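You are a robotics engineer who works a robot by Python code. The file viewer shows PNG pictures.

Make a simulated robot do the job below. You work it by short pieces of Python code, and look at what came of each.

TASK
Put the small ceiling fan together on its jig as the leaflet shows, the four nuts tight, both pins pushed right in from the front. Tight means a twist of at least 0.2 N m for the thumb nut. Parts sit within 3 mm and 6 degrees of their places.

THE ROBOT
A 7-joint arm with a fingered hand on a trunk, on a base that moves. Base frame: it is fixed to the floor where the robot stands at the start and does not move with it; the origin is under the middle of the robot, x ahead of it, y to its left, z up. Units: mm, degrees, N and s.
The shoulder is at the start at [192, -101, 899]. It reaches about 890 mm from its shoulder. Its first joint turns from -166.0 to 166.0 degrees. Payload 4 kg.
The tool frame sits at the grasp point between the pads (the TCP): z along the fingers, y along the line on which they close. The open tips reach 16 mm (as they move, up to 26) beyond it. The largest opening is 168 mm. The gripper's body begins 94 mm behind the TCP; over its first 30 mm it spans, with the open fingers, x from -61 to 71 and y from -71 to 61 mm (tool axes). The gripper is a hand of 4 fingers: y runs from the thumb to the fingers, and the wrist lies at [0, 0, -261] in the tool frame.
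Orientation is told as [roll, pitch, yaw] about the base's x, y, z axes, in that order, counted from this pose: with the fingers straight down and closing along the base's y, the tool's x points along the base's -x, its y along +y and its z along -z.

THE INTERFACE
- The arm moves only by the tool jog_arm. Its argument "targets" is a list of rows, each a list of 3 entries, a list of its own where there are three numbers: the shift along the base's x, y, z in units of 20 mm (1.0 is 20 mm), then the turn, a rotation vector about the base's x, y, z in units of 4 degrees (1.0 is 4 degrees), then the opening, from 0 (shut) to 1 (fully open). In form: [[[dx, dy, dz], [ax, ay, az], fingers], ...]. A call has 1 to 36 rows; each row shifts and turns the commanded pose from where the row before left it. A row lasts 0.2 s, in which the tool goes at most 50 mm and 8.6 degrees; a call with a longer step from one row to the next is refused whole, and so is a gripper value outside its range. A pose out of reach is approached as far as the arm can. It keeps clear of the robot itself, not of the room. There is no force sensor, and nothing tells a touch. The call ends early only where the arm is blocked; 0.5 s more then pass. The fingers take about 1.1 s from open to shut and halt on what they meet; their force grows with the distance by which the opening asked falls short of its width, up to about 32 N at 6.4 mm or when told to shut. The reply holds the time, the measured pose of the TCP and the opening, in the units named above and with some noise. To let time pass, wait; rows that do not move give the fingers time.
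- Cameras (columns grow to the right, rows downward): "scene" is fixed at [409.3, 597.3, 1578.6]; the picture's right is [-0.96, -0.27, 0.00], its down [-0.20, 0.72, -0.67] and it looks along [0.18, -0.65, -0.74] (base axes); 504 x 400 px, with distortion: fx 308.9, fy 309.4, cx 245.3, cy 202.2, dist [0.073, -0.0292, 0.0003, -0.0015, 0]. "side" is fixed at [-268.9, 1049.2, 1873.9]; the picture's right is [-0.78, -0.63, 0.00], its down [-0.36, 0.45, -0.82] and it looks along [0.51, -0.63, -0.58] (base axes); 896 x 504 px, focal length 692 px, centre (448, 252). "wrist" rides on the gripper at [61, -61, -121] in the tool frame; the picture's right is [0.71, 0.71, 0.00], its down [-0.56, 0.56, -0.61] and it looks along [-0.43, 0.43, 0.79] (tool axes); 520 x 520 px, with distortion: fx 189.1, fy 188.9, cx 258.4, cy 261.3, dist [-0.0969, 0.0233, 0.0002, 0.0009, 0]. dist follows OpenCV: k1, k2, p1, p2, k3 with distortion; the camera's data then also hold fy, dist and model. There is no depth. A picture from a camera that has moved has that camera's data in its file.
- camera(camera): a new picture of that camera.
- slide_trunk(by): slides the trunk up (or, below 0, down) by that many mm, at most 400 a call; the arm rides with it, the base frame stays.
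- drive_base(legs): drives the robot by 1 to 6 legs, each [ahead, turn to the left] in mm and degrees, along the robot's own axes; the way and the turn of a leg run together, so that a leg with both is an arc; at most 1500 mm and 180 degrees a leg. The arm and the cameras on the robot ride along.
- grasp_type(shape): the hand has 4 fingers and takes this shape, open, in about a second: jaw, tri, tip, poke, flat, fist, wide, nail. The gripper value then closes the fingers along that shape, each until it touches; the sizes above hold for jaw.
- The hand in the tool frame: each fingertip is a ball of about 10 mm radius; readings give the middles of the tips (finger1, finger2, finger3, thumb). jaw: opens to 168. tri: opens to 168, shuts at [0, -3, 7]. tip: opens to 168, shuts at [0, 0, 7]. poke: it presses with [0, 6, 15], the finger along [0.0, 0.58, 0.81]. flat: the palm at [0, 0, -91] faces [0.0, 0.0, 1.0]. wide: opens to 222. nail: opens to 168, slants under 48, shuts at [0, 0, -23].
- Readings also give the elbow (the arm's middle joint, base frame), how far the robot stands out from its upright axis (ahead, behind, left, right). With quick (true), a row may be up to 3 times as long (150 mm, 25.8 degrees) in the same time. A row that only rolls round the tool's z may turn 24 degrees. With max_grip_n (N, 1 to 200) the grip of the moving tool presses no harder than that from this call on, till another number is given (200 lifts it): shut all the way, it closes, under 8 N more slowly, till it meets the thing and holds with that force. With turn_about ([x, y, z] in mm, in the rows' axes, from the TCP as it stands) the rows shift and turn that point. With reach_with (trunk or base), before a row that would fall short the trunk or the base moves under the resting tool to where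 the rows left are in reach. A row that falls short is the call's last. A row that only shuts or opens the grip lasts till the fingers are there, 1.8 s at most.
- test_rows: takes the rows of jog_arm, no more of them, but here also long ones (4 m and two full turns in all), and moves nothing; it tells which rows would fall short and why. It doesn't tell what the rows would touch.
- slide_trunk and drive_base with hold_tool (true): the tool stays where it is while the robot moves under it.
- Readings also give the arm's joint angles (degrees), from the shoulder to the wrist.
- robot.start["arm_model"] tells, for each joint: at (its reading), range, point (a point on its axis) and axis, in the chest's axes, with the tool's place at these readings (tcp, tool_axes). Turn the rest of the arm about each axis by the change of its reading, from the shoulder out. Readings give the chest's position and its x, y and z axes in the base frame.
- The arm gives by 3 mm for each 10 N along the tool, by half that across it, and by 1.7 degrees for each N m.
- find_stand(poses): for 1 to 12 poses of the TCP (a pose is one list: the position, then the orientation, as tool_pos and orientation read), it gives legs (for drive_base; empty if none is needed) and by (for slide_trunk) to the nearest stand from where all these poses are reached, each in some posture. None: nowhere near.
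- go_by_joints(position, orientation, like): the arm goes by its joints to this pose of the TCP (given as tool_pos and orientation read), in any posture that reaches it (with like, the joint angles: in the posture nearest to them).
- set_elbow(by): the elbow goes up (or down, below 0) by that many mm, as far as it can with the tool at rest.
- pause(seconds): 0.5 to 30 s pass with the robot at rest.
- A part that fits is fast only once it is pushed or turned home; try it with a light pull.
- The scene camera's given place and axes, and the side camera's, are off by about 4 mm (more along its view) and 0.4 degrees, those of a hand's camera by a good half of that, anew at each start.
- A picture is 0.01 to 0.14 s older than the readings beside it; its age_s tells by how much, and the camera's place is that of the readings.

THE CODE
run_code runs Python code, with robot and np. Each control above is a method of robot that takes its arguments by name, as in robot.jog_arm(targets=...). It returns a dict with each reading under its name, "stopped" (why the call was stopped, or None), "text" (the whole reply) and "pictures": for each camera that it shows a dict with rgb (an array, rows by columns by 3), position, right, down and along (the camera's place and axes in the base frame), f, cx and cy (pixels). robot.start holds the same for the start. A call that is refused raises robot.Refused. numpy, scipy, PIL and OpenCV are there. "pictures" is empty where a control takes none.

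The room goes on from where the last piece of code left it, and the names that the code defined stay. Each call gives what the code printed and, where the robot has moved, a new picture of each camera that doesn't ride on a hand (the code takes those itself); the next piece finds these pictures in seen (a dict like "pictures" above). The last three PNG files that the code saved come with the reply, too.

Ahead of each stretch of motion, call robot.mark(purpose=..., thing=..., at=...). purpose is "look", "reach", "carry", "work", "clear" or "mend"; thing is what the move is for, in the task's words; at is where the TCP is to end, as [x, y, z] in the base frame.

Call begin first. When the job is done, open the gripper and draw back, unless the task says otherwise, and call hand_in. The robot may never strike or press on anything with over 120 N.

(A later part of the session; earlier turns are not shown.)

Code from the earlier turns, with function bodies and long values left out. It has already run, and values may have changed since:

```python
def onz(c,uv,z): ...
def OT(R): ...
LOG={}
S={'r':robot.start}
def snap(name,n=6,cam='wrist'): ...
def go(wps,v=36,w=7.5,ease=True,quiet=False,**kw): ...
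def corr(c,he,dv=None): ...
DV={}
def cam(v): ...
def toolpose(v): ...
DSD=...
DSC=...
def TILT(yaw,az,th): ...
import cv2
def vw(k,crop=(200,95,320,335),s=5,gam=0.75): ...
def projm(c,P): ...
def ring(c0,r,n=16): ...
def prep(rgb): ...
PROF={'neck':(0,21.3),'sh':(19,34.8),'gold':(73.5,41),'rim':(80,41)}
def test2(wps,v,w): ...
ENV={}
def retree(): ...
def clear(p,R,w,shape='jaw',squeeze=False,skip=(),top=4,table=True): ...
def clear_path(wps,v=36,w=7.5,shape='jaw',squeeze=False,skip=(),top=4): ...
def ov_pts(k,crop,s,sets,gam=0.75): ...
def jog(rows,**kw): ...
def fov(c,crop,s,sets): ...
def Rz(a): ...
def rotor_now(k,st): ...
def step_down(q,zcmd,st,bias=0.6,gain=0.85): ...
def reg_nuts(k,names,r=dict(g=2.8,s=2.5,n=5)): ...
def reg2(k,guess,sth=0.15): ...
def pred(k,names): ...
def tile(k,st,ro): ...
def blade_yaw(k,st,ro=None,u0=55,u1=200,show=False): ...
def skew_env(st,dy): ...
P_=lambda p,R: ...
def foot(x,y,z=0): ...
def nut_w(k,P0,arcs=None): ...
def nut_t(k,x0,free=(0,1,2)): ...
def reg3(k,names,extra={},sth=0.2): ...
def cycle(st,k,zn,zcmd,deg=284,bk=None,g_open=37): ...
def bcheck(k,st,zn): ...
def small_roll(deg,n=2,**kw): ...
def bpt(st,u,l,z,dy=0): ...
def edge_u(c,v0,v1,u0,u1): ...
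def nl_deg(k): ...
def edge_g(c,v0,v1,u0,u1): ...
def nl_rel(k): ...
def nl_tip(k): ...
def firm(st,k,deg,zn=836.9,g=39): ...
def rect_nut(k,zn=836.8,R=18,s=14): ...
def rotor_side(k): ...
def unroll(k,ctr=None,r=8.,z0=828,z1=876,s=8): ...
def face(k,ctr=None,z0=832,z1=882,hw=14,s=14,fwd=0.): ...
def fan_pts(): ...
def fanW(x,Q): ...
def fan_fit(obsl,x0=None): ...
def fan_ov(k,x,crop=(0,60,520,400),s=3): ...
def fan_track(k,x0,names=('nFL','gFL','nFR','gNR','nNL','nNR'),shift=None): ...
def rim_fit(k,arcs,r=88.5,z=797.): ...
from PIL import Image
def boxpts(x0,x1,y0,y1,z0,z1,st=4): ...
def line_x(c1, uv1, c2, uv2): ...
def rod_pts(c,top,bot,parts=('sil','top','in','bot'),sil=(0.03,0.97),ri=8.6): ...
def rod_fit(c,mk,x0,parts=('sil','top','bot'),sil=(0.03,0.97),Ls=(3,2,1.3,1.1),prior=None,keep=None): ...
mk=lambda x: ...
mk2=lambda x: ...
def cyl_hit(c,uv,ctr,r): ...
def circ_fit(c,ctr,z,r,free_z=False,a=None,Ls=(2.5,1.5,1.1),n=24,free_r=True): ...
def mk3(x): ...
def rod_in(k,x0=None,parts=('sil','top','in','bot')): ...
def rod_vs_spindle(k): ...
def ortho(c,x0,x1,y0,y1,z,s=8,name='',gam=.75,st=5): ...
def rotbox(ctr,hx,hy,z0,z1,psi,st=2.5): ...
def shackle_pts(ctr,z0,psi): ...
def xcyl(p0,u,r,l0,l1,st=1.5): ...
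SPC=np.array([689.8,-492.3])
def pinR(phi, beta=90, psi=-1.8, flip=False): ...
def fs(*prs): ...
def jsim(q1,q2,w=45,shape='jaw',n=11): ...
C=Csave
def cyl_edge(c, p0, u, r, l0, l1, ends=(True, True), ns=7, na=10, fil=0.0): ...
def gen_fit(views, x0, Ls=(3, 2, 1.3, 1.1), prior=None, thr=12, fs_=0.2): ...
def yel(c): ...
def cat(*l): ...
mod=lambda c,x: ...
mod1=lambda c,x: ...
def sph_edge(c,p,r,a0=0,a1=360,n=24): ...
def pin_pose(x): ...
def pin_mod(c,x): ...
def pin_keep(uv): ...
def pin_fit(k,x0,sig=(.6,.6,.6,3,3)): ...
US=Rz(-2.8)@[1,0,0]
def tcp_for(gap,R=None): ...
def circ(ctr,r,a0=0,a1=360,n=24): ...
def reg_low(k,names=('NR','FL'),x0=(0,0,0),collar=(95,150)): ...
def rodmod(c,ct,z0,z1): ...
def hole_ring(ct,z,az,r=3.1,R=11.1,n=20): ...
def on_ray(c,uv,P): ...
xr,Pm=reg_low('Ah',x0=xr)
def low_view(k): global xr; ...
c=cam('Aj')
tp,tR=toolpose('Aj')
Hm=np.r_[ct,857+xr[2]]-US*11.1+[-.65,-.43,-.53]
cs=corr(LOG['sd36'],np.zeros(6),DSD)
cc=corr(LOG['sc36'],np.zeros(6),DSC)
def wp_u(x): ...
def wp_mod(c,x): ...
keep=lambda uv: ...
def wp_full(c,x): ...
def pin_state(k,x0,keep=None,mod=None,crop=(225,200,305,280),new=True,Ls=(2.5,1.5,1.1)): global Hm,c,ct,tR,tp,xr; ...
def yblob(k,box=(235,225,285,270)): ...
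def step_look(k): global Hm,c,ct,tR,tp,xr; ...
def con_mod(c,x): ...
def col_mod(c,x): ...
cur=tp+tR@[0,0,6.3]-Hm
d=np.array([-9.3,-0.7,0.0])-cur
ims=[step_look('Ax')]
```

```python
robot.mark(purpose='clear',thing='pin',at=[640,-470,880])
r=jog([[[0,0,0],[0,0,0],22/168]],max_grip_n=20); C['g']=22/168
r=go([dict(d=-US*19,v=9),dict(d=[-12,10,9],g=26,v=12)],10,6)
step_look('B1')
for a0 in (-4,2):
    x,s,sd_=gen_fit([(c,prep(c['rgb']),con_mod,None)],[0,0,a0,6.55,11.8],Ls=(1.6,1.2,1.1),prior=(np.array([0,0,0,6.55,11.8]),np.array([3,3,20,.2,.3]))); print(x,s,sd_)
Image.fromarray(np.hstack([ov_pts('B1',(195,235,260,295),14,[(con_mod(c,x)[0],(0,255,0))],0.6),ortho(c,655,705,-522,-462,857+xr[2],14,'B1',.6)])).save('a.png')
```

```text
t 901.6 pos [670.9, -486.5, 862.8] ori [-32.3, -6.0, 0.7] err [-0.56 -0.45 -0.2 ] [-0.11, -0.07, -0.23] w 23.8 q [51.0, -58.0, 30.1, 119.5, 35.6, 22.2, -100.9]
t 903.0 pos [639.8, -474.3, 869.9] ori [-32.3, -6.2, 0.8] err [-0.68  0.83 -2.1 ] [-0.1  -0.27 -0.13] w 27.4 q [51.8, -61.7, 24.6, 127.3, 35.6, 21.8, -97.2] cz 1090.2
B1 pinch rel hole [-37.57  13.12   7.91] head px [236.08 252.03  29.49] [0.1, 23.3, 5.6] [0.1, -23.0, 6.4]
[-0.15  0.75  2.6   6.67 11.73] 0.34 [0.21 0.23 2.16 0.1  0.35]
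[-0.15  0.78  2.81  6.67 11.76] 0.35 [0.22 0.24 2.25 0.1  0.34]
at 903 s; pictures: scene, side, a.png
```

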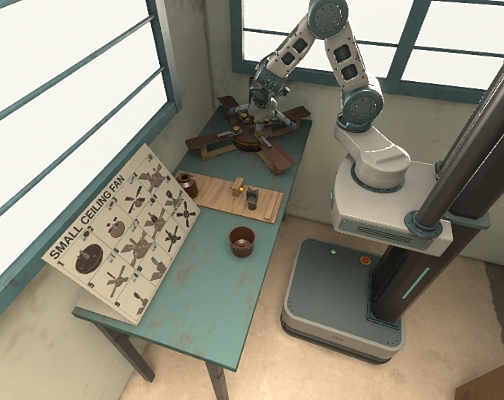

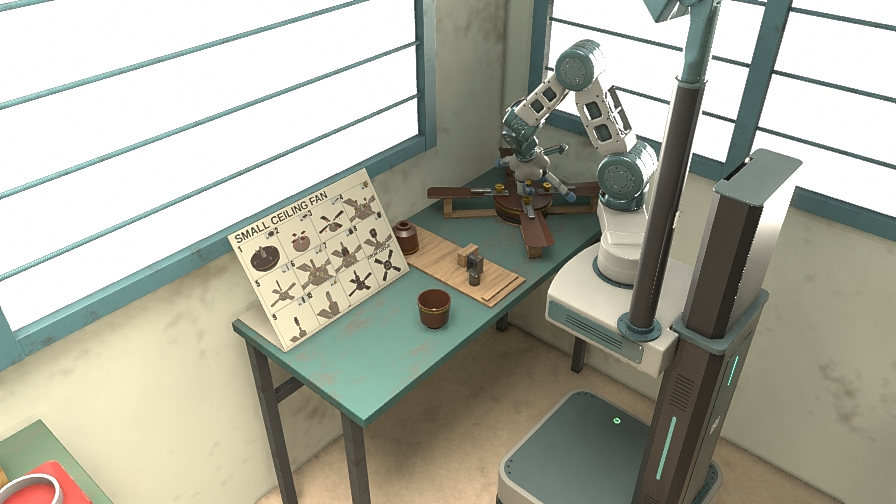

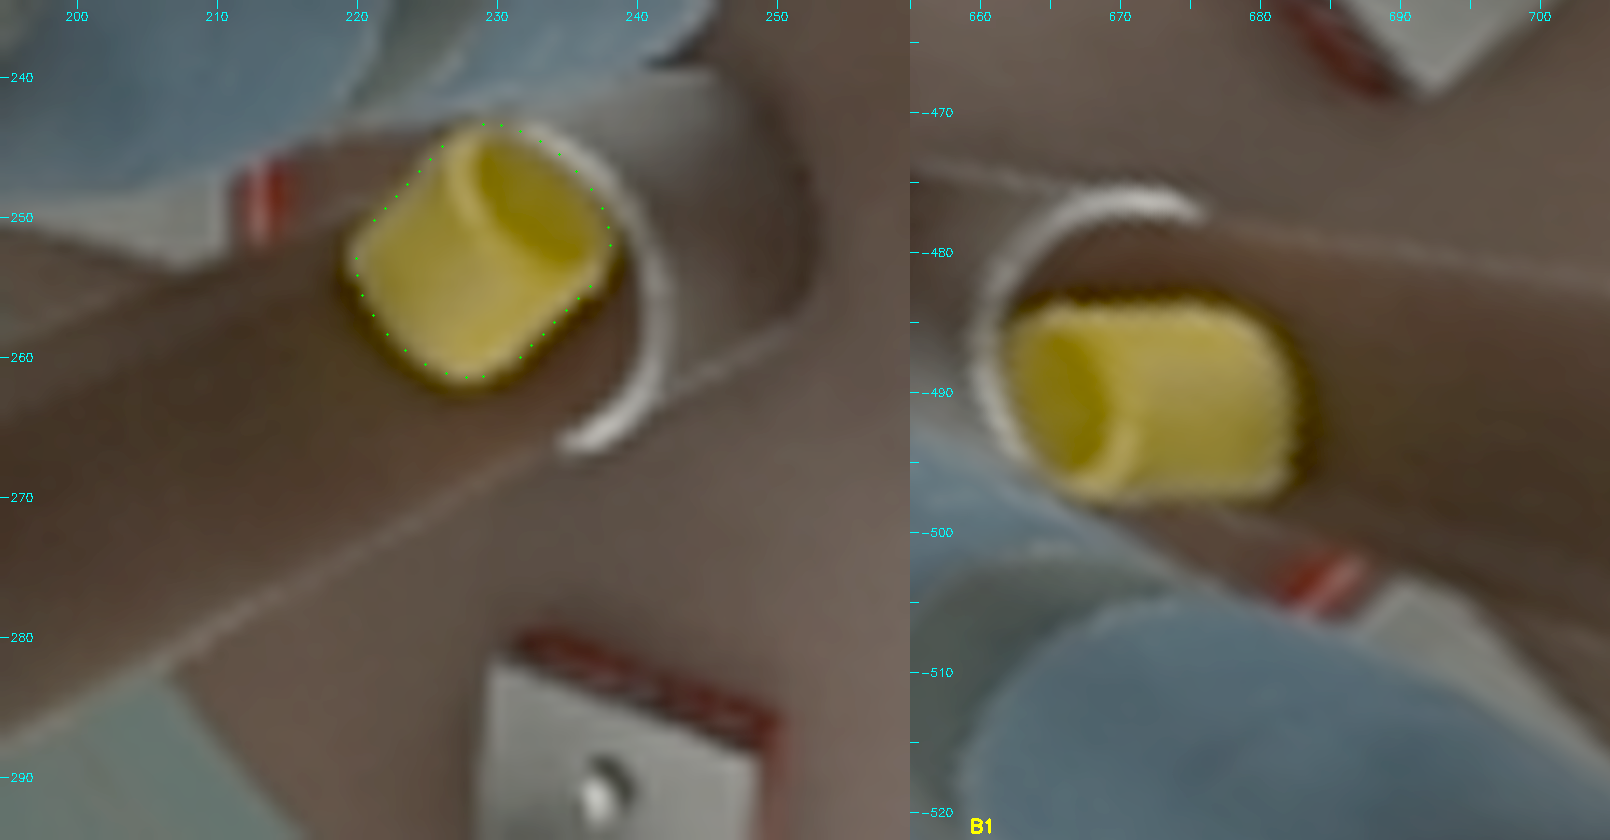

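```python
print(PROF)
def best_views(P,n=12,vmax=330,emin=-90):
    out=[]
    for k in LOG:
        if k.startswith('sd') or k.startswith('sc'): continue
        try: c=cam(k)
        except Exception as e: continue
        if c['rgb'].shape[0]!=520: continue
        d=np.array(P)-c['position']
        if d@c['along']<0.4*np.linalg.norm(d): continue
        uv=projm(c,P)[0]; el=np.degrees(np.arcsin(-d[2]/np.linalg.norm(d)))
        if not(15<uv[0]<505 and 15<uv[1]<vmax) or el<emin: continue
        out.append((int(np.linalg.norm(d)),k,int(np.degrees(np.arctan2(-d[1],-d[0]))),int(el),uv.astype(int).tolist()))
    return sorted(out)[:n]
def sheet(out,mm=62,px=380,cols=4):
    ims=[]
    for o in out:
        c=cam(o[1]); u,v=o[4]; h=int(189*mm/o[0])
        p=cv2.getRectSubPix(c['rgb'],(2*h,2*h),(float(u),float(v))); p=cv2.resize(p,(px,px),interpolation=cv2.INTER_CUBIC); p=(255*(p/255.)**.6).astype('uint8'); cv2.putText(p,'%s e%d'%(o[1],o[3]),(5,20),0,.6,(0,255,255),2); ims.append(p)
    while len(ims)%cols: ims.append(ims[0]*0)
    return np.vstack([np.hstack(ims[i:i+cols]) for i in range(0,len(ims),cols)])
o1=best_views([569,68,780],12,emin=45); print(o1); Image.fromarray(sheet(o1)).save('a.png')
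o2=best_views([836,-121,795],40); print(o2); Image.fromarray(sheet([o for o in o2 if o[1] in('A1','A2','q6','q4','o3','k4','o1','Ac','Af','q1','k1','t17','q2','k5')][:12])).save('b.png')
```

```text
{'neck': (0, 21.3), 'sh': (19, 34.8), 'gold': (73.5, 41), 'rim': (80, 41)}
[(127, 'j2', -153, 54, [367, 204]), (127, 'j3', -155, 54, [365, 206]), (143, 'j4', -155, 59, [349, 195]), (144, 'h3', -135, 45, [348, 257]), (145, 'h2', -135, 46, [346, 256]), (151, 'j1', -155, 61, [343, 186]), (152, 'h4', -135, 48, [343, 249]), (154, 'i4', -132, 50, [403, 188]), (161, 'h1', -135, 52, [336, 238]), (167, 'h5', -135, 52, [337, 237]), (183, 'o4', 86, 47, [275, 205]), (240, 'a1', -136, 51, [429, 126])]
[(187, 's4', -139, 44, [475, 132]), (267, 'o1', -156, 48, [494, 35]), (275, 'A2', -114, 73, [315, 152]), (318, 'k1', -146, 42, [465, 166]), (321, 'A1', -120, 75, [305, 153]), (342, 'Ad', -145, 8, [210, 324]), (342, 'Ae', -146, 8, [210, 324]), (344, 'q6', -155, 34, [442, 248]), (356, 'Ac', -148, 8, [203, 326]), (361, 'q1', -149, 37, [450, 222]), (400, 'j5', 161, 34, [308, 313]), (435, 'xbb', -110, 23, [21, 301]), (437, 'xcb', -110, 23, [23, 301]), (437, 'xdb', -110, 23, [22, 300]), (437, 'xeb', -110, 23, [24, 300]), (440, 'xg', -110, 24, [27, 297]), (441, 'xfb', -110, 24, [26, 295]), (447, 'xa', -111, 22, [57, 316]), (492, 'd3', -167, 43, [186, 274]), (493, 'd2', -167, 43, [185, 274]), (511, 'w2', -93, 18, [26, 313]), (513, 'w1', -93, 18, [30, 312]), (533, 'r31', -107, 18, [27, 314]), (557, 'A6', -122, 38, [416, 244]), (557, 'A7', -122, 38, [418, 243]), (575, 'A5', -122, 41, [409, 236]), (581, 'A3', -120, 44, [400, 226]), (583, 'A4', -122, 42, [405, 233]), (587, 'A8', -122, 42, [405, 233]), (642, 'd1', -145, 32, [372, 303])]
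at 903 s; pictures: a.png, b.png
```

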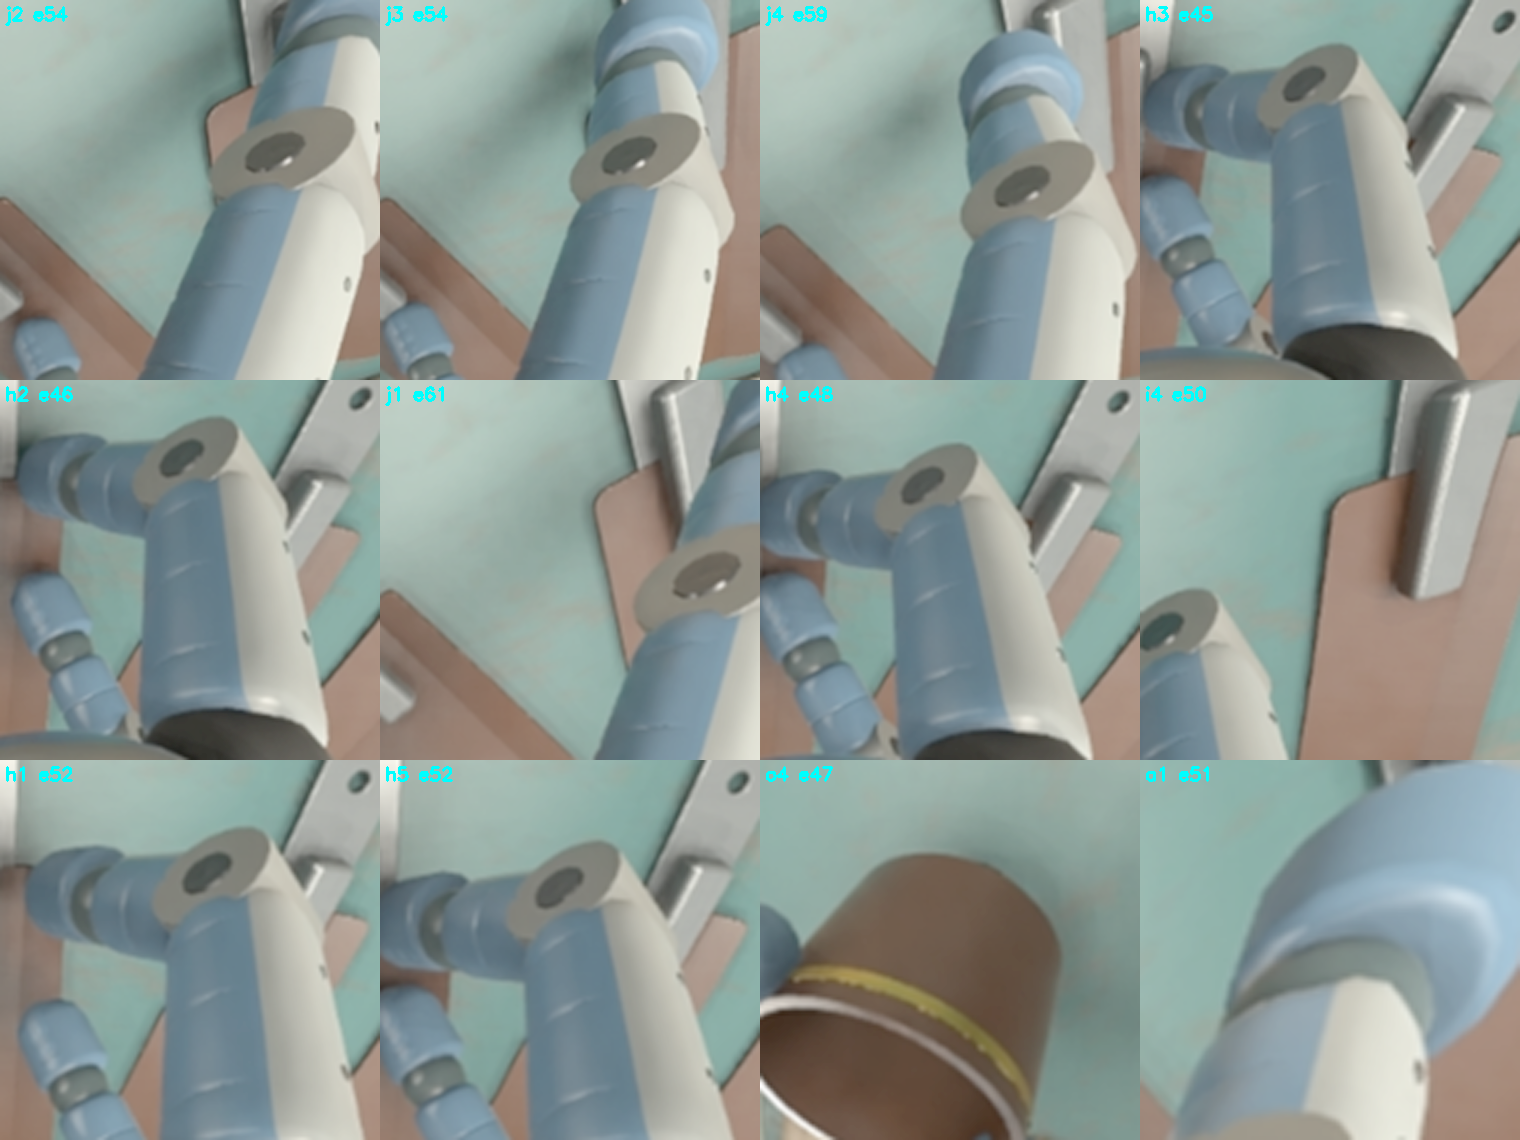

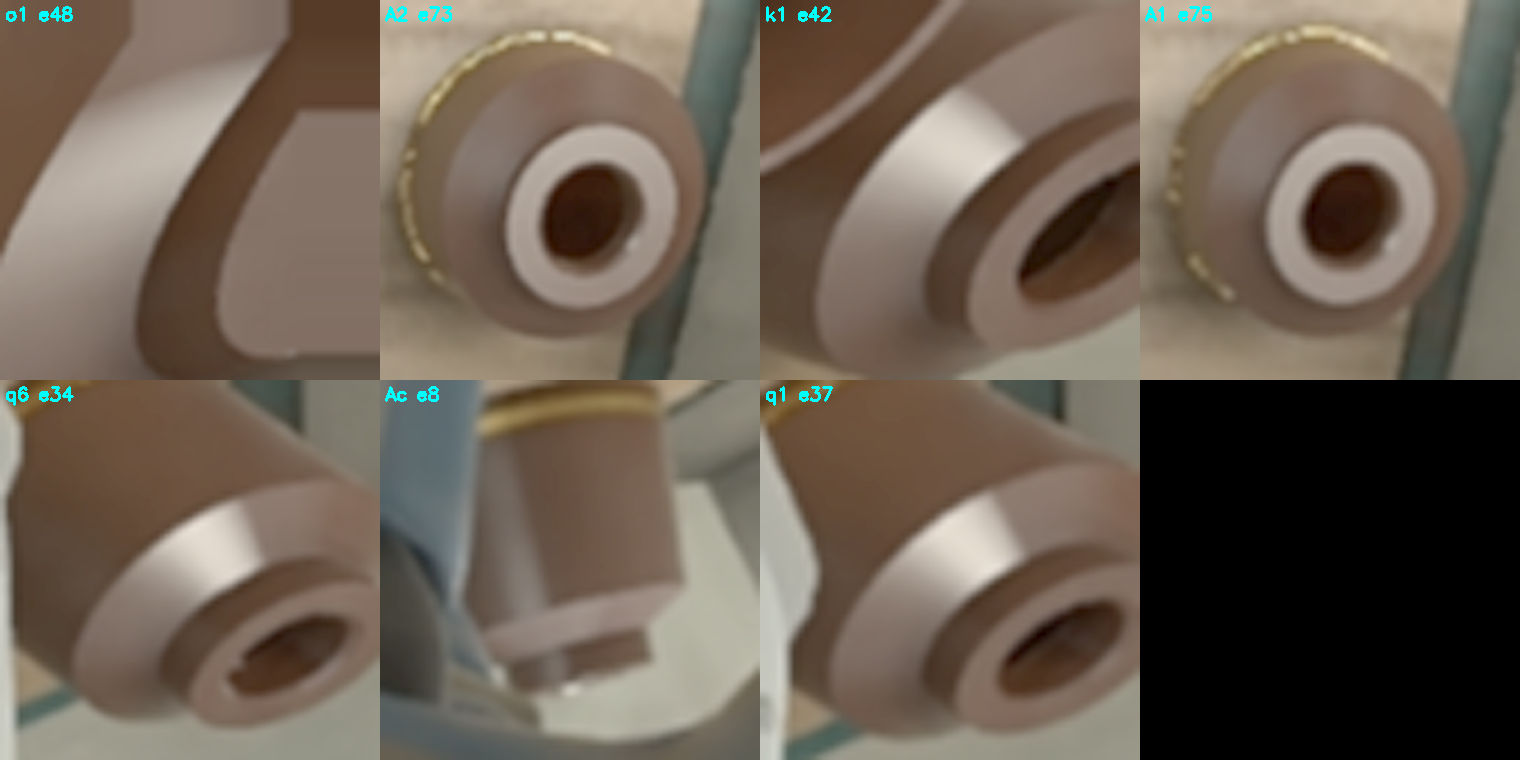

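```python
Image.fromarray(np.hstack([face(k,(836.5,-122),738,845,48,5) for k in ['Ac','Af','q6']])).save('a.png')
ks=['k1','k4','k6','k7','k8','k9','l1','l3','n1','n3','o1','o2','o3','o4','o5','A9']
ims=[]
for k in ks:
    p=(255*(LOG[k]['rgb'][:390]/255.)**.65).astype('uint8'); p=cv2.resize(p,(468,351),interpolation=cv2.INTER_AREA); cv2.putText(p,k,(5,20),0,.6,(0,255,255),2); ims.append(p)
Image.fromarray(np.vstack([np.hstack(ims[i:i+4]) for i in range(0,16,4)])).save('b.png')
Image.fromarray(ortho(cam('A1'),780,940,-180,-20,828,6,'A1')).save('c.png')
```

```text
at 903 s; pictures: a.png, b.png, c.png
```

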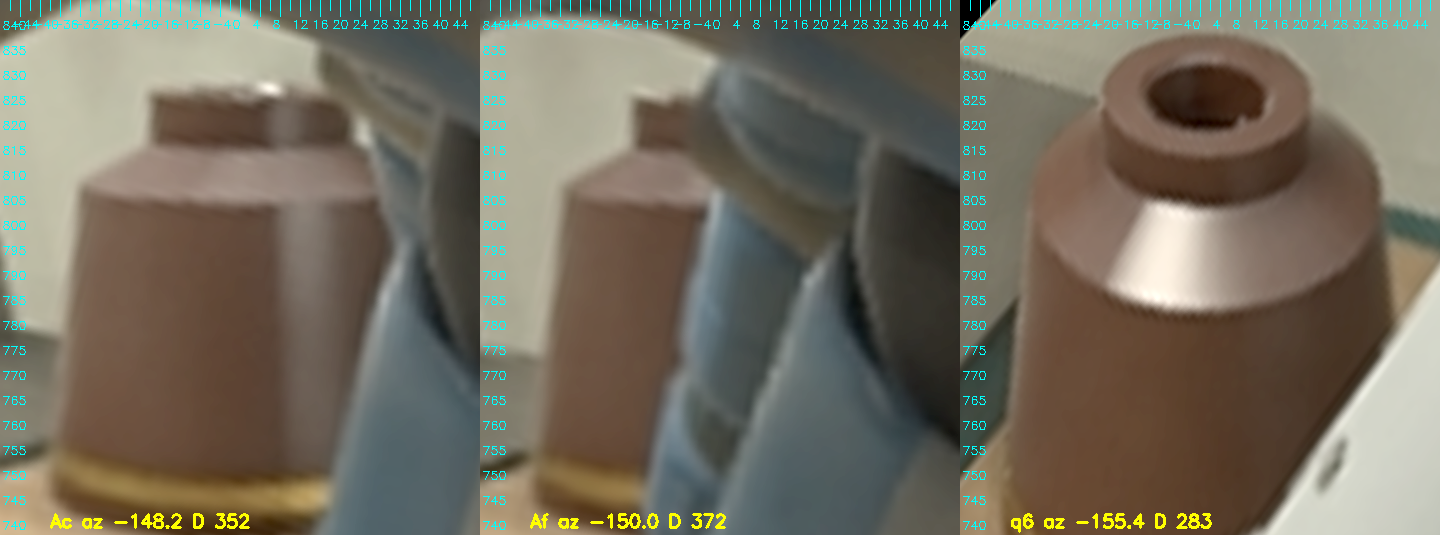

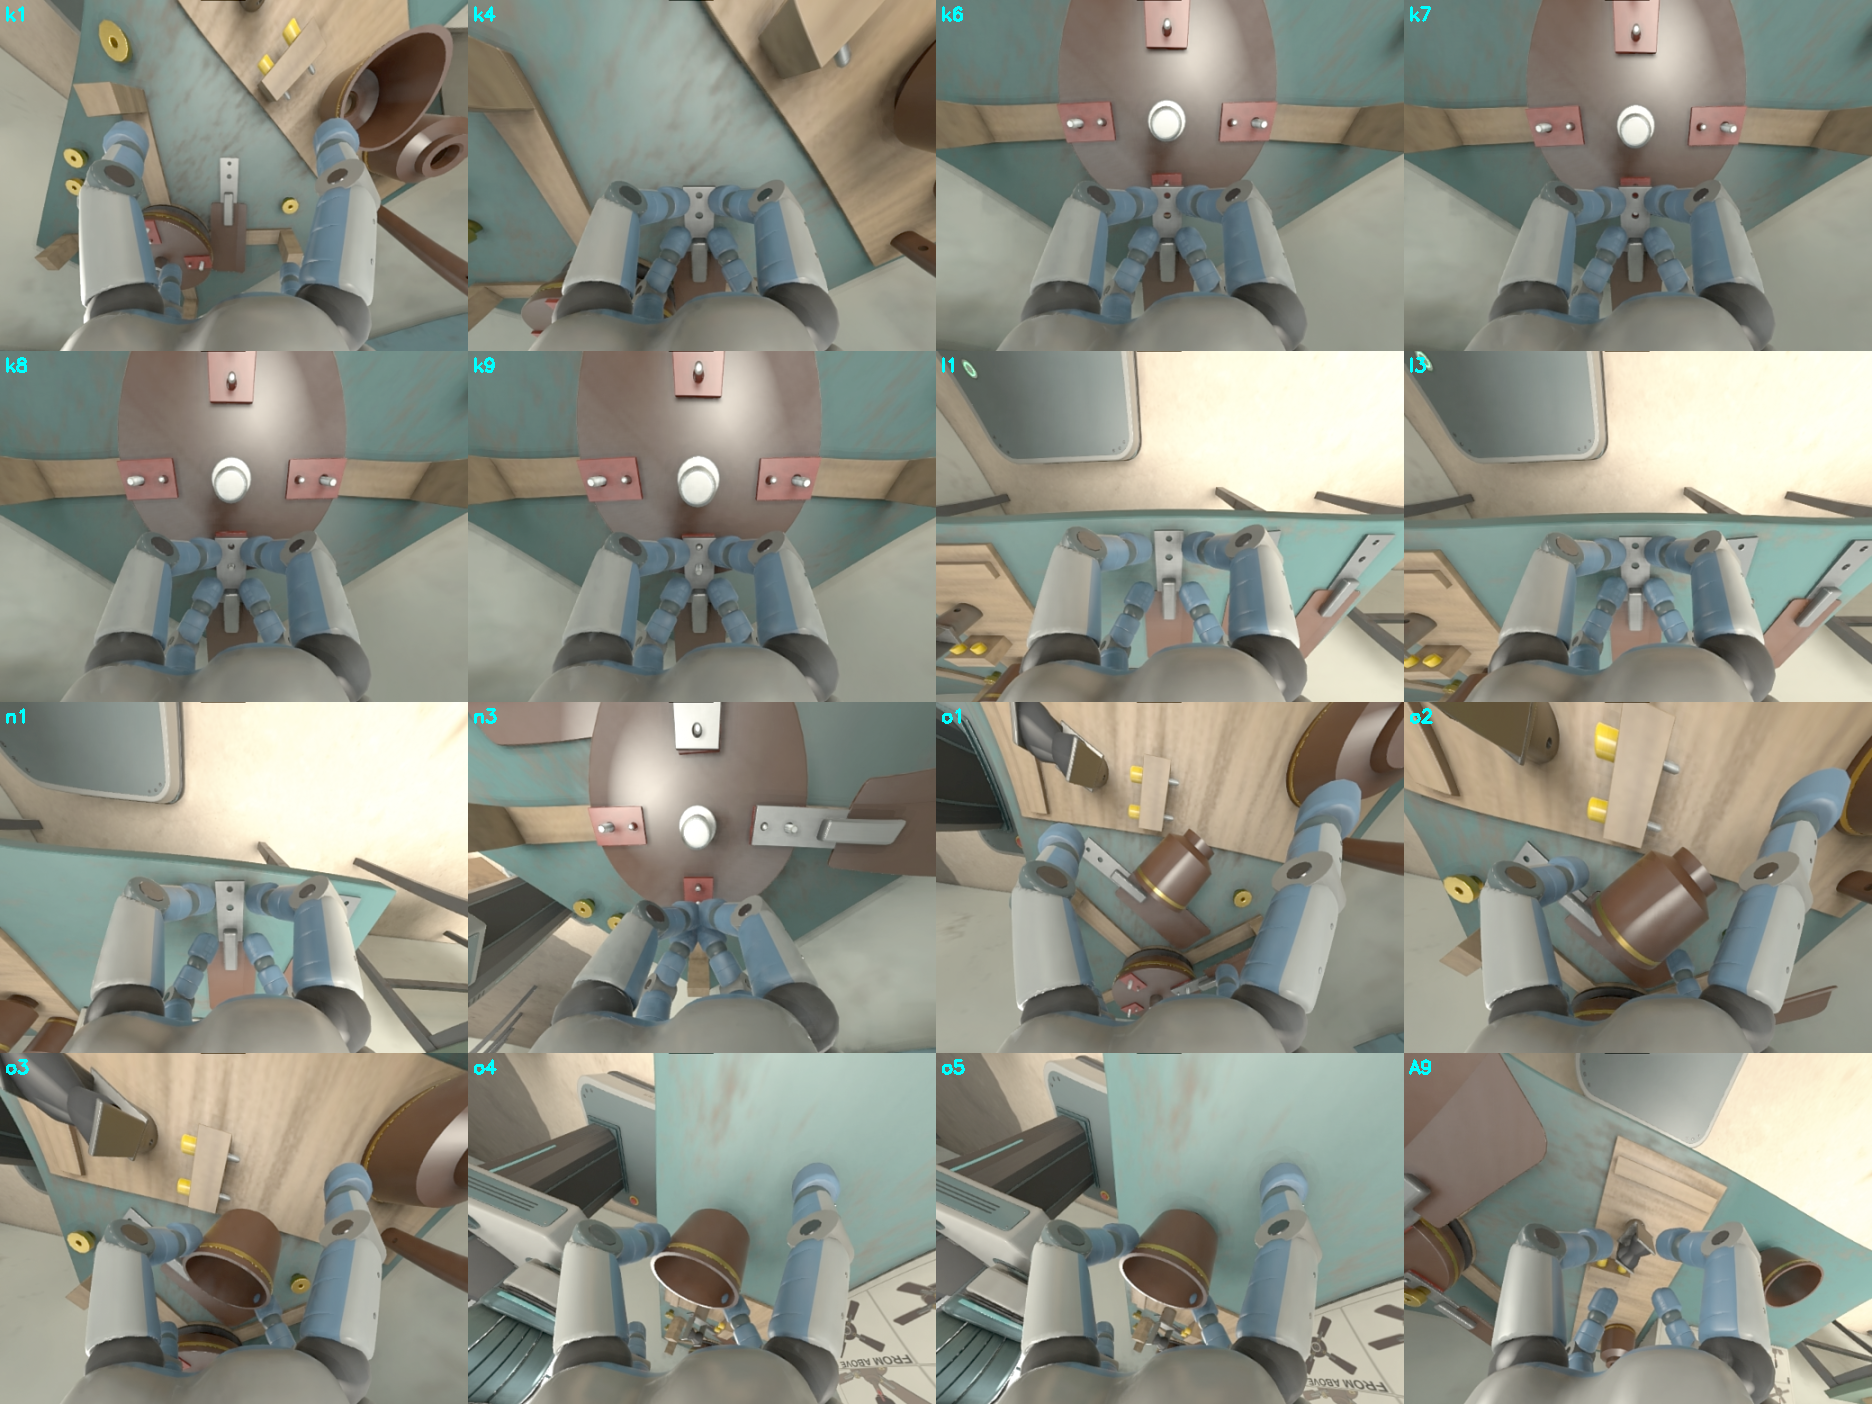

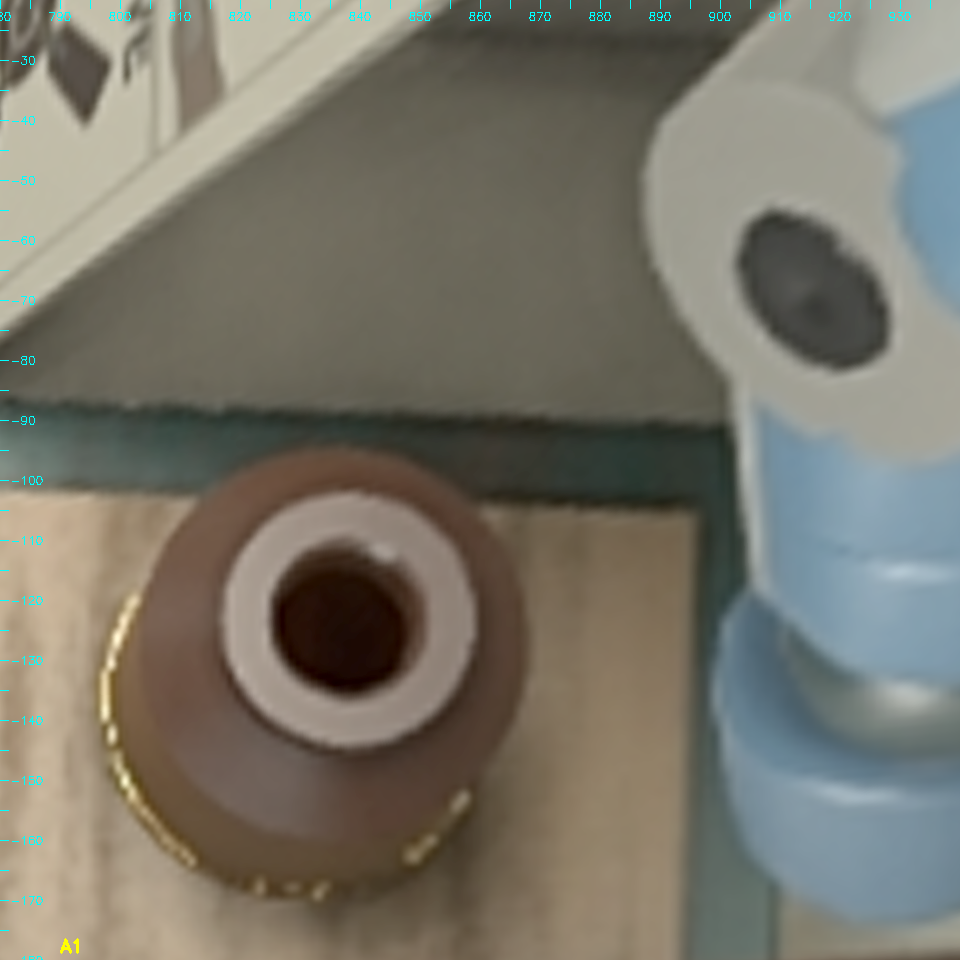

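```python
Image.fromarray(vw('k1',(355,30,505,170),8,.55)).save('a.png')
CPROF=dict(rn=21.0,hn=9.5,rs=34.2,hs=19.5,rr=40.0,H=80.,rh=12.8)
def can_mod_gen(c,top,a,parts=('neck','hole','sil','sh'),pr=CPROF,sil=(24,68)):
    # top: centre of the neck's face; a: unit axis from the neck to the rim
    d=c['position']-top; h=d@a; d=d-a*h; D=np.linalg.norm(d); f_=d/D; e=np.cross(a,f_); P=[];T=[]
    def arc(l,r,a0,a1,n):
        for t in np.radians(np.linspace(a0,a1,n)): P.append(top+a*l+r*(np.cos(t)*f_+np.sin(t)*e)); T.append(-np.sin(t)*f_+np.cos(t)*e)
    rad=lambda l:pr['rs']+(pr['rr']-pr['rs'])*(l-pr['hs'])/(pr['H']-pr['hs'])
    if 'neck' in parts: arc(0,pr['rn'],0,345,24)
    if 'hole' in parts: arc(0,pr['rh'],0,340,18)
    if 'sh' in parts: arc(pr['hs'],pr['rs'],-70,70,14)
    if 'rim' in parts: arc(pr['H'],pr['rr'],-65,65,14)
    if 'rimall' in parts: arc(pr['H'],pr['rr'],0,350,36)
    if 'rimin' in parts: arc(pr['H'],pr['rr']-3,0,350,36)
    if 'sil' in parts:
        k=(pr['rr']-pr['rs'])/(pr['H']-pr['hs']); co=rad(h)/D
        if abs(co)<.95:
            ph=np.arccos(co)
            for sg in (1,-1):
                n=np.cos(ph)*f_+sg*np.sin(ph)*e
                for l in np.linspace(sil[0],sil[1],10): P.append(top+a*l+rad(l)*n); T.append((a+k*n)/np.hypot(1,k))
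    return np.array(P),np.array(T)
DN=np.array([0,0,-1.])
for k,parts in (('A1',('neck','hole','sh')),('A2',('neck','hole','sh')),('q6',('neck','hole','sh','sil')),('q1',('neck','hole','sh','sil'))):
    c=cam(k); x,s,sd_=gen_fit([(c,prep(c['rgb']),lambda c,x:can_mod_gen(c,x[:3],DN,parts),None)],[837.5,-122.5,827],prior=(np.array([837.5,-122.5,827]),np.array([5,5,2.]))); print(k,x,s,sd_)
V=[(cam(k),prep(cam(k)['rgb']),(lambda parts,j:(lambda c,x:can_mod_gen(c,np.array([x[5+2*j],x[6+2*j],827.]),DN,parts,dict(CPROF,rn=x[0],rh=x[1],rs=x[2],hs=x[3],rr=x[4]))))(parts,j),None) for j,(k,parts) in enumerate((('A1',('neck','hole','sh')),('A2',('neck','hole','sh')),('q6',('neck','hole','sh','sil')),('q1',('neck','hole','sh','sil'))))]
x,s,sd_=gen_fit(V,[21,12.8,34.2,19.5,40]+[837.5,-122.5]*4); print(x,s,sd_)
c=cam('A1'); print('leaflet side foot',onz(c,projm(c,[780,-87,828])[0],741),onz(c,projm(c,[900,-91,828])[0],741),'board',onz(c,projm(c,[780,-101.5,828])[0],747),onz(c,projm(c,[896,-105.5,828])[0],747))
```

```text
A1 [ 837.74 -123.62  829.6 ] 0.29 [0.15 0.21 0.9 ]
A2 [ 838.08 -124.32  829.12] 0.36 [0.16 0.23 0.79]
q6 [ 838.41 -122.37  826.  ] 0.62 [1.64 0.78 1.1 ]
q1 [ 839.34 -122.57  825.6 ] 0.6 [1.53 0.92 1.24]
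[  20.98   12.99   34.85   18.04   40.95  838.12 -122.95  838.41 -123.65  836.74 -123.08  837.49 -123.75] 0.48 [0.08 0.15 0.18 0.28 0.43 0.16 0.17 0.14 0.15 0.23 0.16 0.21 0.16]
leaflet side foot [775.19 -54.4  741.  ] [932.77 -59.65 741.  ] board [775.52 -75.38 747.  ] [925.34 -80.54 747.  ]
at 903 s; pictures: a.png
```

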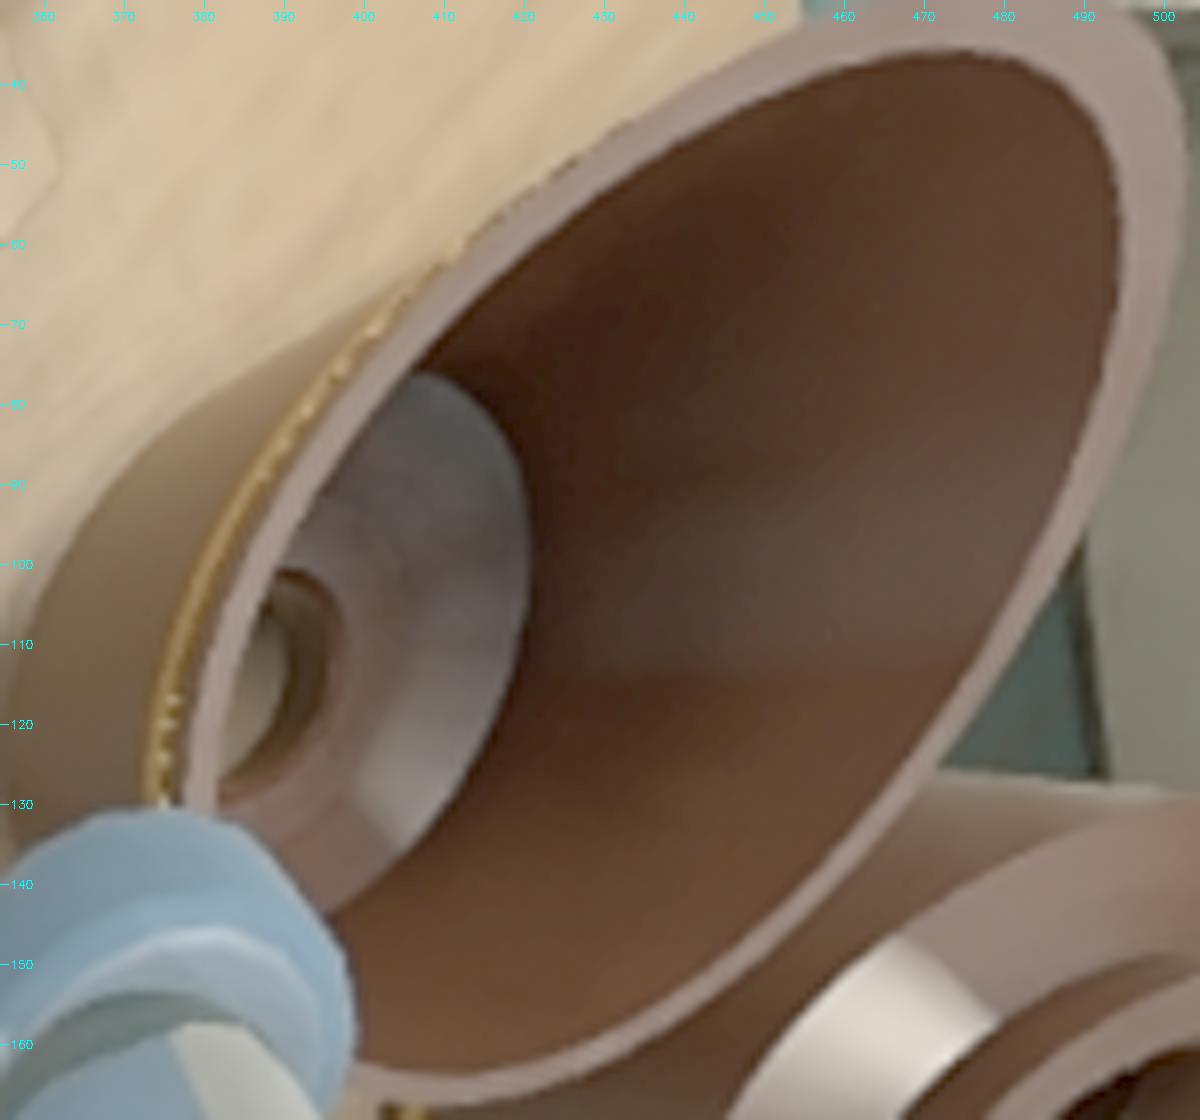

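```python
from scipy.optimize import brentq
def can_r(h):  # h above the rim
    return np.interp(h,[0,61.5,70.5,70.6,80],[40.5,34.8,21.5,21,21])
def can_pts(ctr,z0,up=True,st=2.0):
    out=[]
    for h in np.arange(0,80.1,1.0):
        r=can_r(h if up else 80-h); out.append(ring((ctr[0],ctr[1],z0+h),r,int(2*np.pi*r/st))[0])
    for r in (14,16,18,20): out.append(ring((ctr[0],ctr[1],z0+(80 if up else 0)),r,50)[0])
    return np.vstack(out)
CL=np.array([838.2,-123.3]); ENV['canL']=can_pts(CL,747); ENV['canU']=can_pts((569,68),741,False)
side=[]
for x_ in np.arange(756,935,3.):
    zt_=min(746+(x_-756)*258/152,1004)
    for z_ in np.arange(741,zt_,3.): side.append([x_,-53.8-(x_-756)*0.033,z_])
ENV['leafside']=np.array(side); del ENV['pin2']
ENV['pinL']=np.vstack([xcyl(np.r_[SPC,857]-US*11.1,US,6.5,-12,0),xcyl(np.r_[SPC,857]-US*11.1,US,2.5,22,36)]); retree()
def CR(az,th=37): return TILT(az+45,az,th)
def contacts(R,off,h):
    out=[]
    for d in ((1,0),(0,1),(-1,0),(0,-1)):
        dd=R@[d[0],d[1],0]; f=lambda r:np.linalg.norm((off+r*dd)[:2])-(can_r(min(h+r*dd[2],61.5))+9.5)
        r=brentq(f,15,80); out.append((r,h+r*dd[2]))
    return np.array(out)
TH=37; az=240; R=CR(az,TH); bk=np.array([np.cos(np.radians(az)),np.sin(np.radians(az)),0])
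for o in (0,1.5,2.5,3.5): print(o,contacts(R,bk*o,36).T.round(1).tolist())
def can_tcp(ctr,z0,az,o=2.5,h=36,th=TH):
    bk=np.array([np.cos(np.radians(az)),np.sin(np.radians(az)),0]); return np.array([ctr[0],ctr[1],z0+h])+bk*o-CR(az,th)@[0,0,6.5]
for az in (215,225,240,255):
    R=CR(az); p=can_tcp(CL,747,az); print(az,clear(p,R,98,top=5))
for az in (123,133,143):
    R=CR(az); p=can_tcp(SPC,809,az); print(az,clear(p,R,76,top=5,skip=('spindle',)),'\n   ',clear(p,R,94,top=5,skip=('spindle',)))
```

```text
0 [[49.4, 49.4, 53.9, 53.9], [57.0, 57.0, 13.1, 13.1]]
1.5 [[50.4, 50.4, 52.8, 52.8], [57.4, 57.4, 13.5, 13.5]]
2.5 [[51.0, 51.0, 52.1, 52.1], [57.7, 57.7, 13.8, 13.8]]
3.5 [[51.6, 51.6, 51.3, 51.3], [58.0, 58.0, 14.2, 14.2]]
215 [(1.0, 'table', 'f3'), (5.1, 'canL', 'th'), (5.5, 'leafside', 'f1'), (10.5, 'leaf', 'f1'), (63.5, 'pin1', 'th')]
225 [(1.0, 'table', 'f3'), (5.1, 'canL', 'th'), (6.3, 'leafside', 'f1'), (13.6, 'leaf', 'f1'), (57.4, 'pin1', 'th')]
240 [(1.0, 'table', 'f3'), (5.1, 'canL', 'f3'), (10.4, 'leafside', 'f1'), (17.9, 'leaf', 'f1'), (60.2, 'pin1', 'th')]
255 [(1.0, 'table', 'f3'), (5.1, 'canL', 'f3'), (17.6, 'leafside', 'f1'), (21.9, 'leaf', 'f1'), (58.2, 'bladeFL', 'f3')]
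123 [(5.3, 'motor', 'th'), (5.6, 'bladeFL', 'th'), (7.9, 'pinL', 'f1'), (9.7, 'rod', 'palm'), (10.0, 'bladeNL', 'f3')] 
    [(1.6, 'motor', 'th'), (4.8, 'bladeFL', 'th'), (9.7, 'rod', 'palm'), (11.6, 'bladeNL', 'f3'), (13.8, 'nutNL', 'f3')]
133 [(5.3, 'motor', 'th'), (8.3, 'pinL', 'f1'), (9.7, 'rod', 'palm'), (12.1, 'bladeFL', 'th'), (12.8, 'bladeNR', 'f3')] 
    [(1.7, 'motor', 'th'), (9.7, 'rod', 'palm'), (12.7, 'bladeFL', 'th'), (14.1, 'bladeNR', 'f3'), (17.2, 'pinL', 'f1')]
143 [(5.4, 'motor', 'f3'), (6.0, 'bladeNR', 'f3'), (9.7, 'rod', 'palm'), (10.0, 'bladeNL', 'th'), (10.0, 'pinL', 'f1')] 
    [(1.7, 'motor', 'th'), (6.4, 'bladeNR', 'f3'), (9.7, 'rod', 'palm'), (11.7, 'bladeNL', 'th'), (13.9, 'nutNL', 'th')]
at 903 s; pictures: none, as the robot has not moved
```

```python
TH=34
def CR(az,th=34): return TILT(az+45,az,th)
def can_tcp(ctr,z0,az,o=3.,h=38,th=34):
    bk=np.array([np.cos(np.radians(az)),np.sin(np.radians(az)),0]); return np.array([ctr[0],ctr[1],z0+h])+bk*o-CR(az,th)@[0,0,6.5]
AZP=245; RC=CR(AZP); bk=np.array([np.cos(np.radians(AZP)),np.sin(np.radians(AZP)),0]); print(contacts(RC,bk*3,38).T.round(1).tolist())
pc=can_tcp(CL,747,AZP); hov=pc-RC[:,2]*62; print(pc,hov,OT(RC))
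print('hover jaw',clear(hov,RC,168,top=3),'tip',clear(hov,RC,168,'tip',top=3),clear(hov,RC,100,'tip',top=3))
wps=[dict(d=[-8,45,30],v=24),dict(p=[700,-290,925],R=TILT(-35,200,8),g=70),dict(p=hov+[-18,-22,25],R=RC,g=100),dict(p=hov,v=18)]
print(clear_path(wps,34,7.5,'tip',top=6,skip=('spindle',)))
RD=CR(133); top=can_tcp(SPC,1048,133); seat=can_tcp(SPC,809,133); print(top,seat,OT(RD))
rest=[dict(p=pc),dict(d=[0,0,40]),dict(p=[770,-230,1000],R=CR(200)),dict(p=top+[0,70,5],R=RD),dict(p=top),dict(p=seat)]
test2(wps+rest,40,8.4)
print(clear(seat,RD,94,top=5,skip=('spindle',)),clear(pc,RC,98,top=4))
```

```text
[[50.6, 50.6, 50.5, 50.5], [58.0, 58.0, 18.0, 18.0]]
[ 835.4  -129.31  790.39] [ 820.74 -160.73  841.79] [ 25.5   23.29 -64.66]
hover jaw [(34.6, 'bladeFL', 'f3'), (35.5, 'leafside', 'f1'), (35.7, 'leaf', 'f1')] tip [(12.1, 'bladeFL', 'f3'), (38.5, 'postFL', 'f3'), (42.1, 'table', 'th')] [(12.1, 'bladeFL', 'f3'), (29.1, 'canL', 'f2'), (38.5, 'postFL', 'f3')]
(19, [(4.8, 'bladeFL', 'f3', 16), (10.7, 'nutNL', 'f2', 0), (19.8, 'postFL', 'f3', 16), (22.9, 'pinL', 'th', 0), (29.1, 'canL', 'f2', 18), (29.6, 'rod', 'th', 0)])
[ 685.28 -487.45 1091.39] [ 685.28 -487.45  852.39] [  25.5    23.29 -176.66]
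41 rows
every row is in reach
fingertips at the last pose, as now bent (base frame): [[793.0, -475.0, 912.0], [684.0, -511.0, 856.0], [566.0, -489.0, 814.0], [690.0, -469.0, 837.0]]
[(4.3, 'rod', 'palm'), (4.9, 'motor', 'f3'), (15.0, 'bladeFL', 'th'), (16.4, 'bladeNR', 'f3'), (17.6, 'pinL', 'f1')] [(4.5, 'table', 'f3'), (6.6, 'canL', 'f3'), (11.8, 'leafside', 'f1'), (18.3, 'leaf', 'f1')]
at 903 s; pictures: scene, side
```

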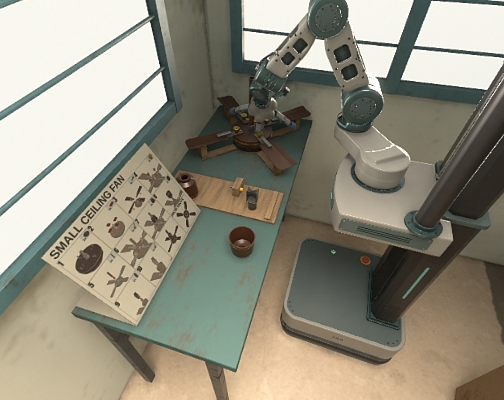

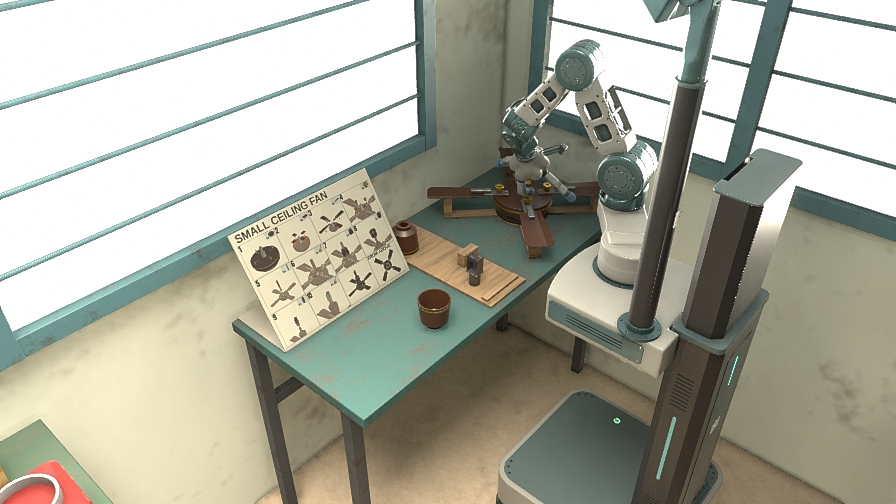

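```python
hov=pc-RC[:,2]*78
wps=[dict(d=[-8,45,30],v=24),dict(p=[700,-290,925],R=TILT(-35,200,8),g=90),dict(p=hov+[-24,-10,30],R=RC,g=150),dict(p=hov,v=18,g=168)]
cl=clear_path(wps,34,7.5,'tip',top=6,skip=('spindle',)); print(cl)
assert cl[1][0][0]>8
robot.mark(purpose='reach',thing='lower canopy',at=[float(v) for v in pc])
r=go(wps,34,7.5)
S['r']=robot.grasp_type(shape='jaw'); C['g']=1.0
snap('B2',6); DV['B2']=np.zeros(6); c=cam('B2'); tp,tR=toolpose('B2')
CPROF=dict(rn=21.0,hn=9.5,rs=34.8,hs=18.3,rr=40.6,H=80.,rh=13.)
x,s,sd_=gen_fit([(c,prep(c['rgb']),lambda c,x:can_mod_gen(c,x[:3],DN,('neck','hole','sh','sil'),CPROF),None)],[*CL,827],Ls=(4,2.5,1.5,1.1)); print(x,s,sd_,'tool',tp,'cmd',C['p'])
Image.fromarray(ov_pts('B2',(170,130,350,310),6,[(can_mod_gen(c,x,DN,('neck','hole','sh','sil','rim'),CPROF)[0],(0,255,0))])).save('a.png')
snap('sd37',8,'side'); snap('sc37',8,'scene')
cs=corr(LOG['sd37'],np.zeros(6),DSD); cc=corr(LOG['sc37'],np.zeros(6),DSC)
Image.fromarray(np.hstack([fov(cs,(495,110,555,205),10,[]),fov(cc,(222,50,282,145),10,[])])).save('b.png')
```

```text
(19, [(4.2, 'bladeFL', 'f3', 18), (10.7, 'nutNL', 'f2', 0), (22.9, 'pinL', 'th', 0), (28.1, 'postFL', 'f3', 17), (29.6, 'rod', 'th', 0), (31.8, 'bladeNL', 'f2', 0)])
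Traceback (most recent call last):
  File "code446", line 4, in <module>
    assert cl[1][0][0]>8
           ^^^^^^^^^^^^^
AssertionError
at 903 s; pictures: none, as the robot has not moved
```

```python
hov=pc-RC[:,2]*45+[0,0,42]
wps=[dict(d=[-8,45,30],v=24),dict(p=[700,-290,930],R=TILT(-35,200,8),g=90),dict(p=hov+[-26,-6,22],R=RC,g=150),dict(p=hov,v=18,g=168)]
cl=clear_path(wps,34,7.5,'tip',top=6,skip=('spindle',)); print(cl,clear(hov,RC,168))
assert cl[1][0][0]>8
robot.mark(purpose='reach',thing='lower canopy',at=[float(v) for v in pc])
r=go(wps,34,7.5)
S['r']=robot.grasp_type(shape='jaw'); C['g']=1.0
snap('B2',6); DV['B2']=np.zeros(6); c=cam('B2'); tp,tR=toolpose('B2')
CPROF=dict(rn=21.0,hn=9.5,rs=34.8,hs=18.3,rr=40.6,H=80.,rh=13.)
x,s,sd_=gen_fit([(c,prep(c['rgb']),lambda c,x:can_mod_gen(c,x[:3],DN,('neck','hole','sh','sil'),CPROF),None)],[*CL,827],Ls=(4,2.5,1.5,1.1)); print(x,s,sd_,'tool',tp,'cmd',C['p'])
Image.fromarray(ov_pts('B2',(170,130,350,310),6,[(can_mod_gen(c,x,DN,('neck','hole','sh','sil','rim'),CPROF)[0],(0,255,0))])).save('a.png')
snap('sd37',8,'side'); snap('sc37',8,'scene')
cs=corr(LOG['sd37'],np.zeros(6),DSD); cc=corr(LOG['sc37'],np.zeros(6),DSC)
Image.fromarray(np.hstack([fov(cs,(495,110,555,205),10,[]),fov(cc,(222,50,282,145),10,[])])).save('b.png')
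```

```text
(19, [(10.7, 'nutNL', 'f2', 0), (15.0, 'bladeFL', 'f3', 18), (22.9, 'pinL', 'th', 0), (29.6, 'rod', 'th', 0), (31.4, 'frame', 'f2', 18), (31.8, 'bladeNL', 'f2', 0)]) [(31.4, 'frame', 'f2'), (41.8, 'leafside', 'f1'), (42.0, 'leaf', 'f1'), (46.7, 'bladeFL', 'f3')]
t 907.3 pos [823.6, -150.7, 869.5] ori [25.5, 23.2, -64.5] err [-1.16  1.42 -0.2 ] [-0.08 -0.04  0.16] w 167.7 q [35.6, -34.4, 42.3, 94.1, -35.1, 25.1, -3.4] cz 1088.6
[ 836.94 -123.64  828.61] 0.56 [0.46 0.27 0.68] tool [ 823.03 -151.79  871.21] cmd [ 824.76 -152.12  869.7 ]
at 908 s; pictures: scene, side, a.png, b.png
```

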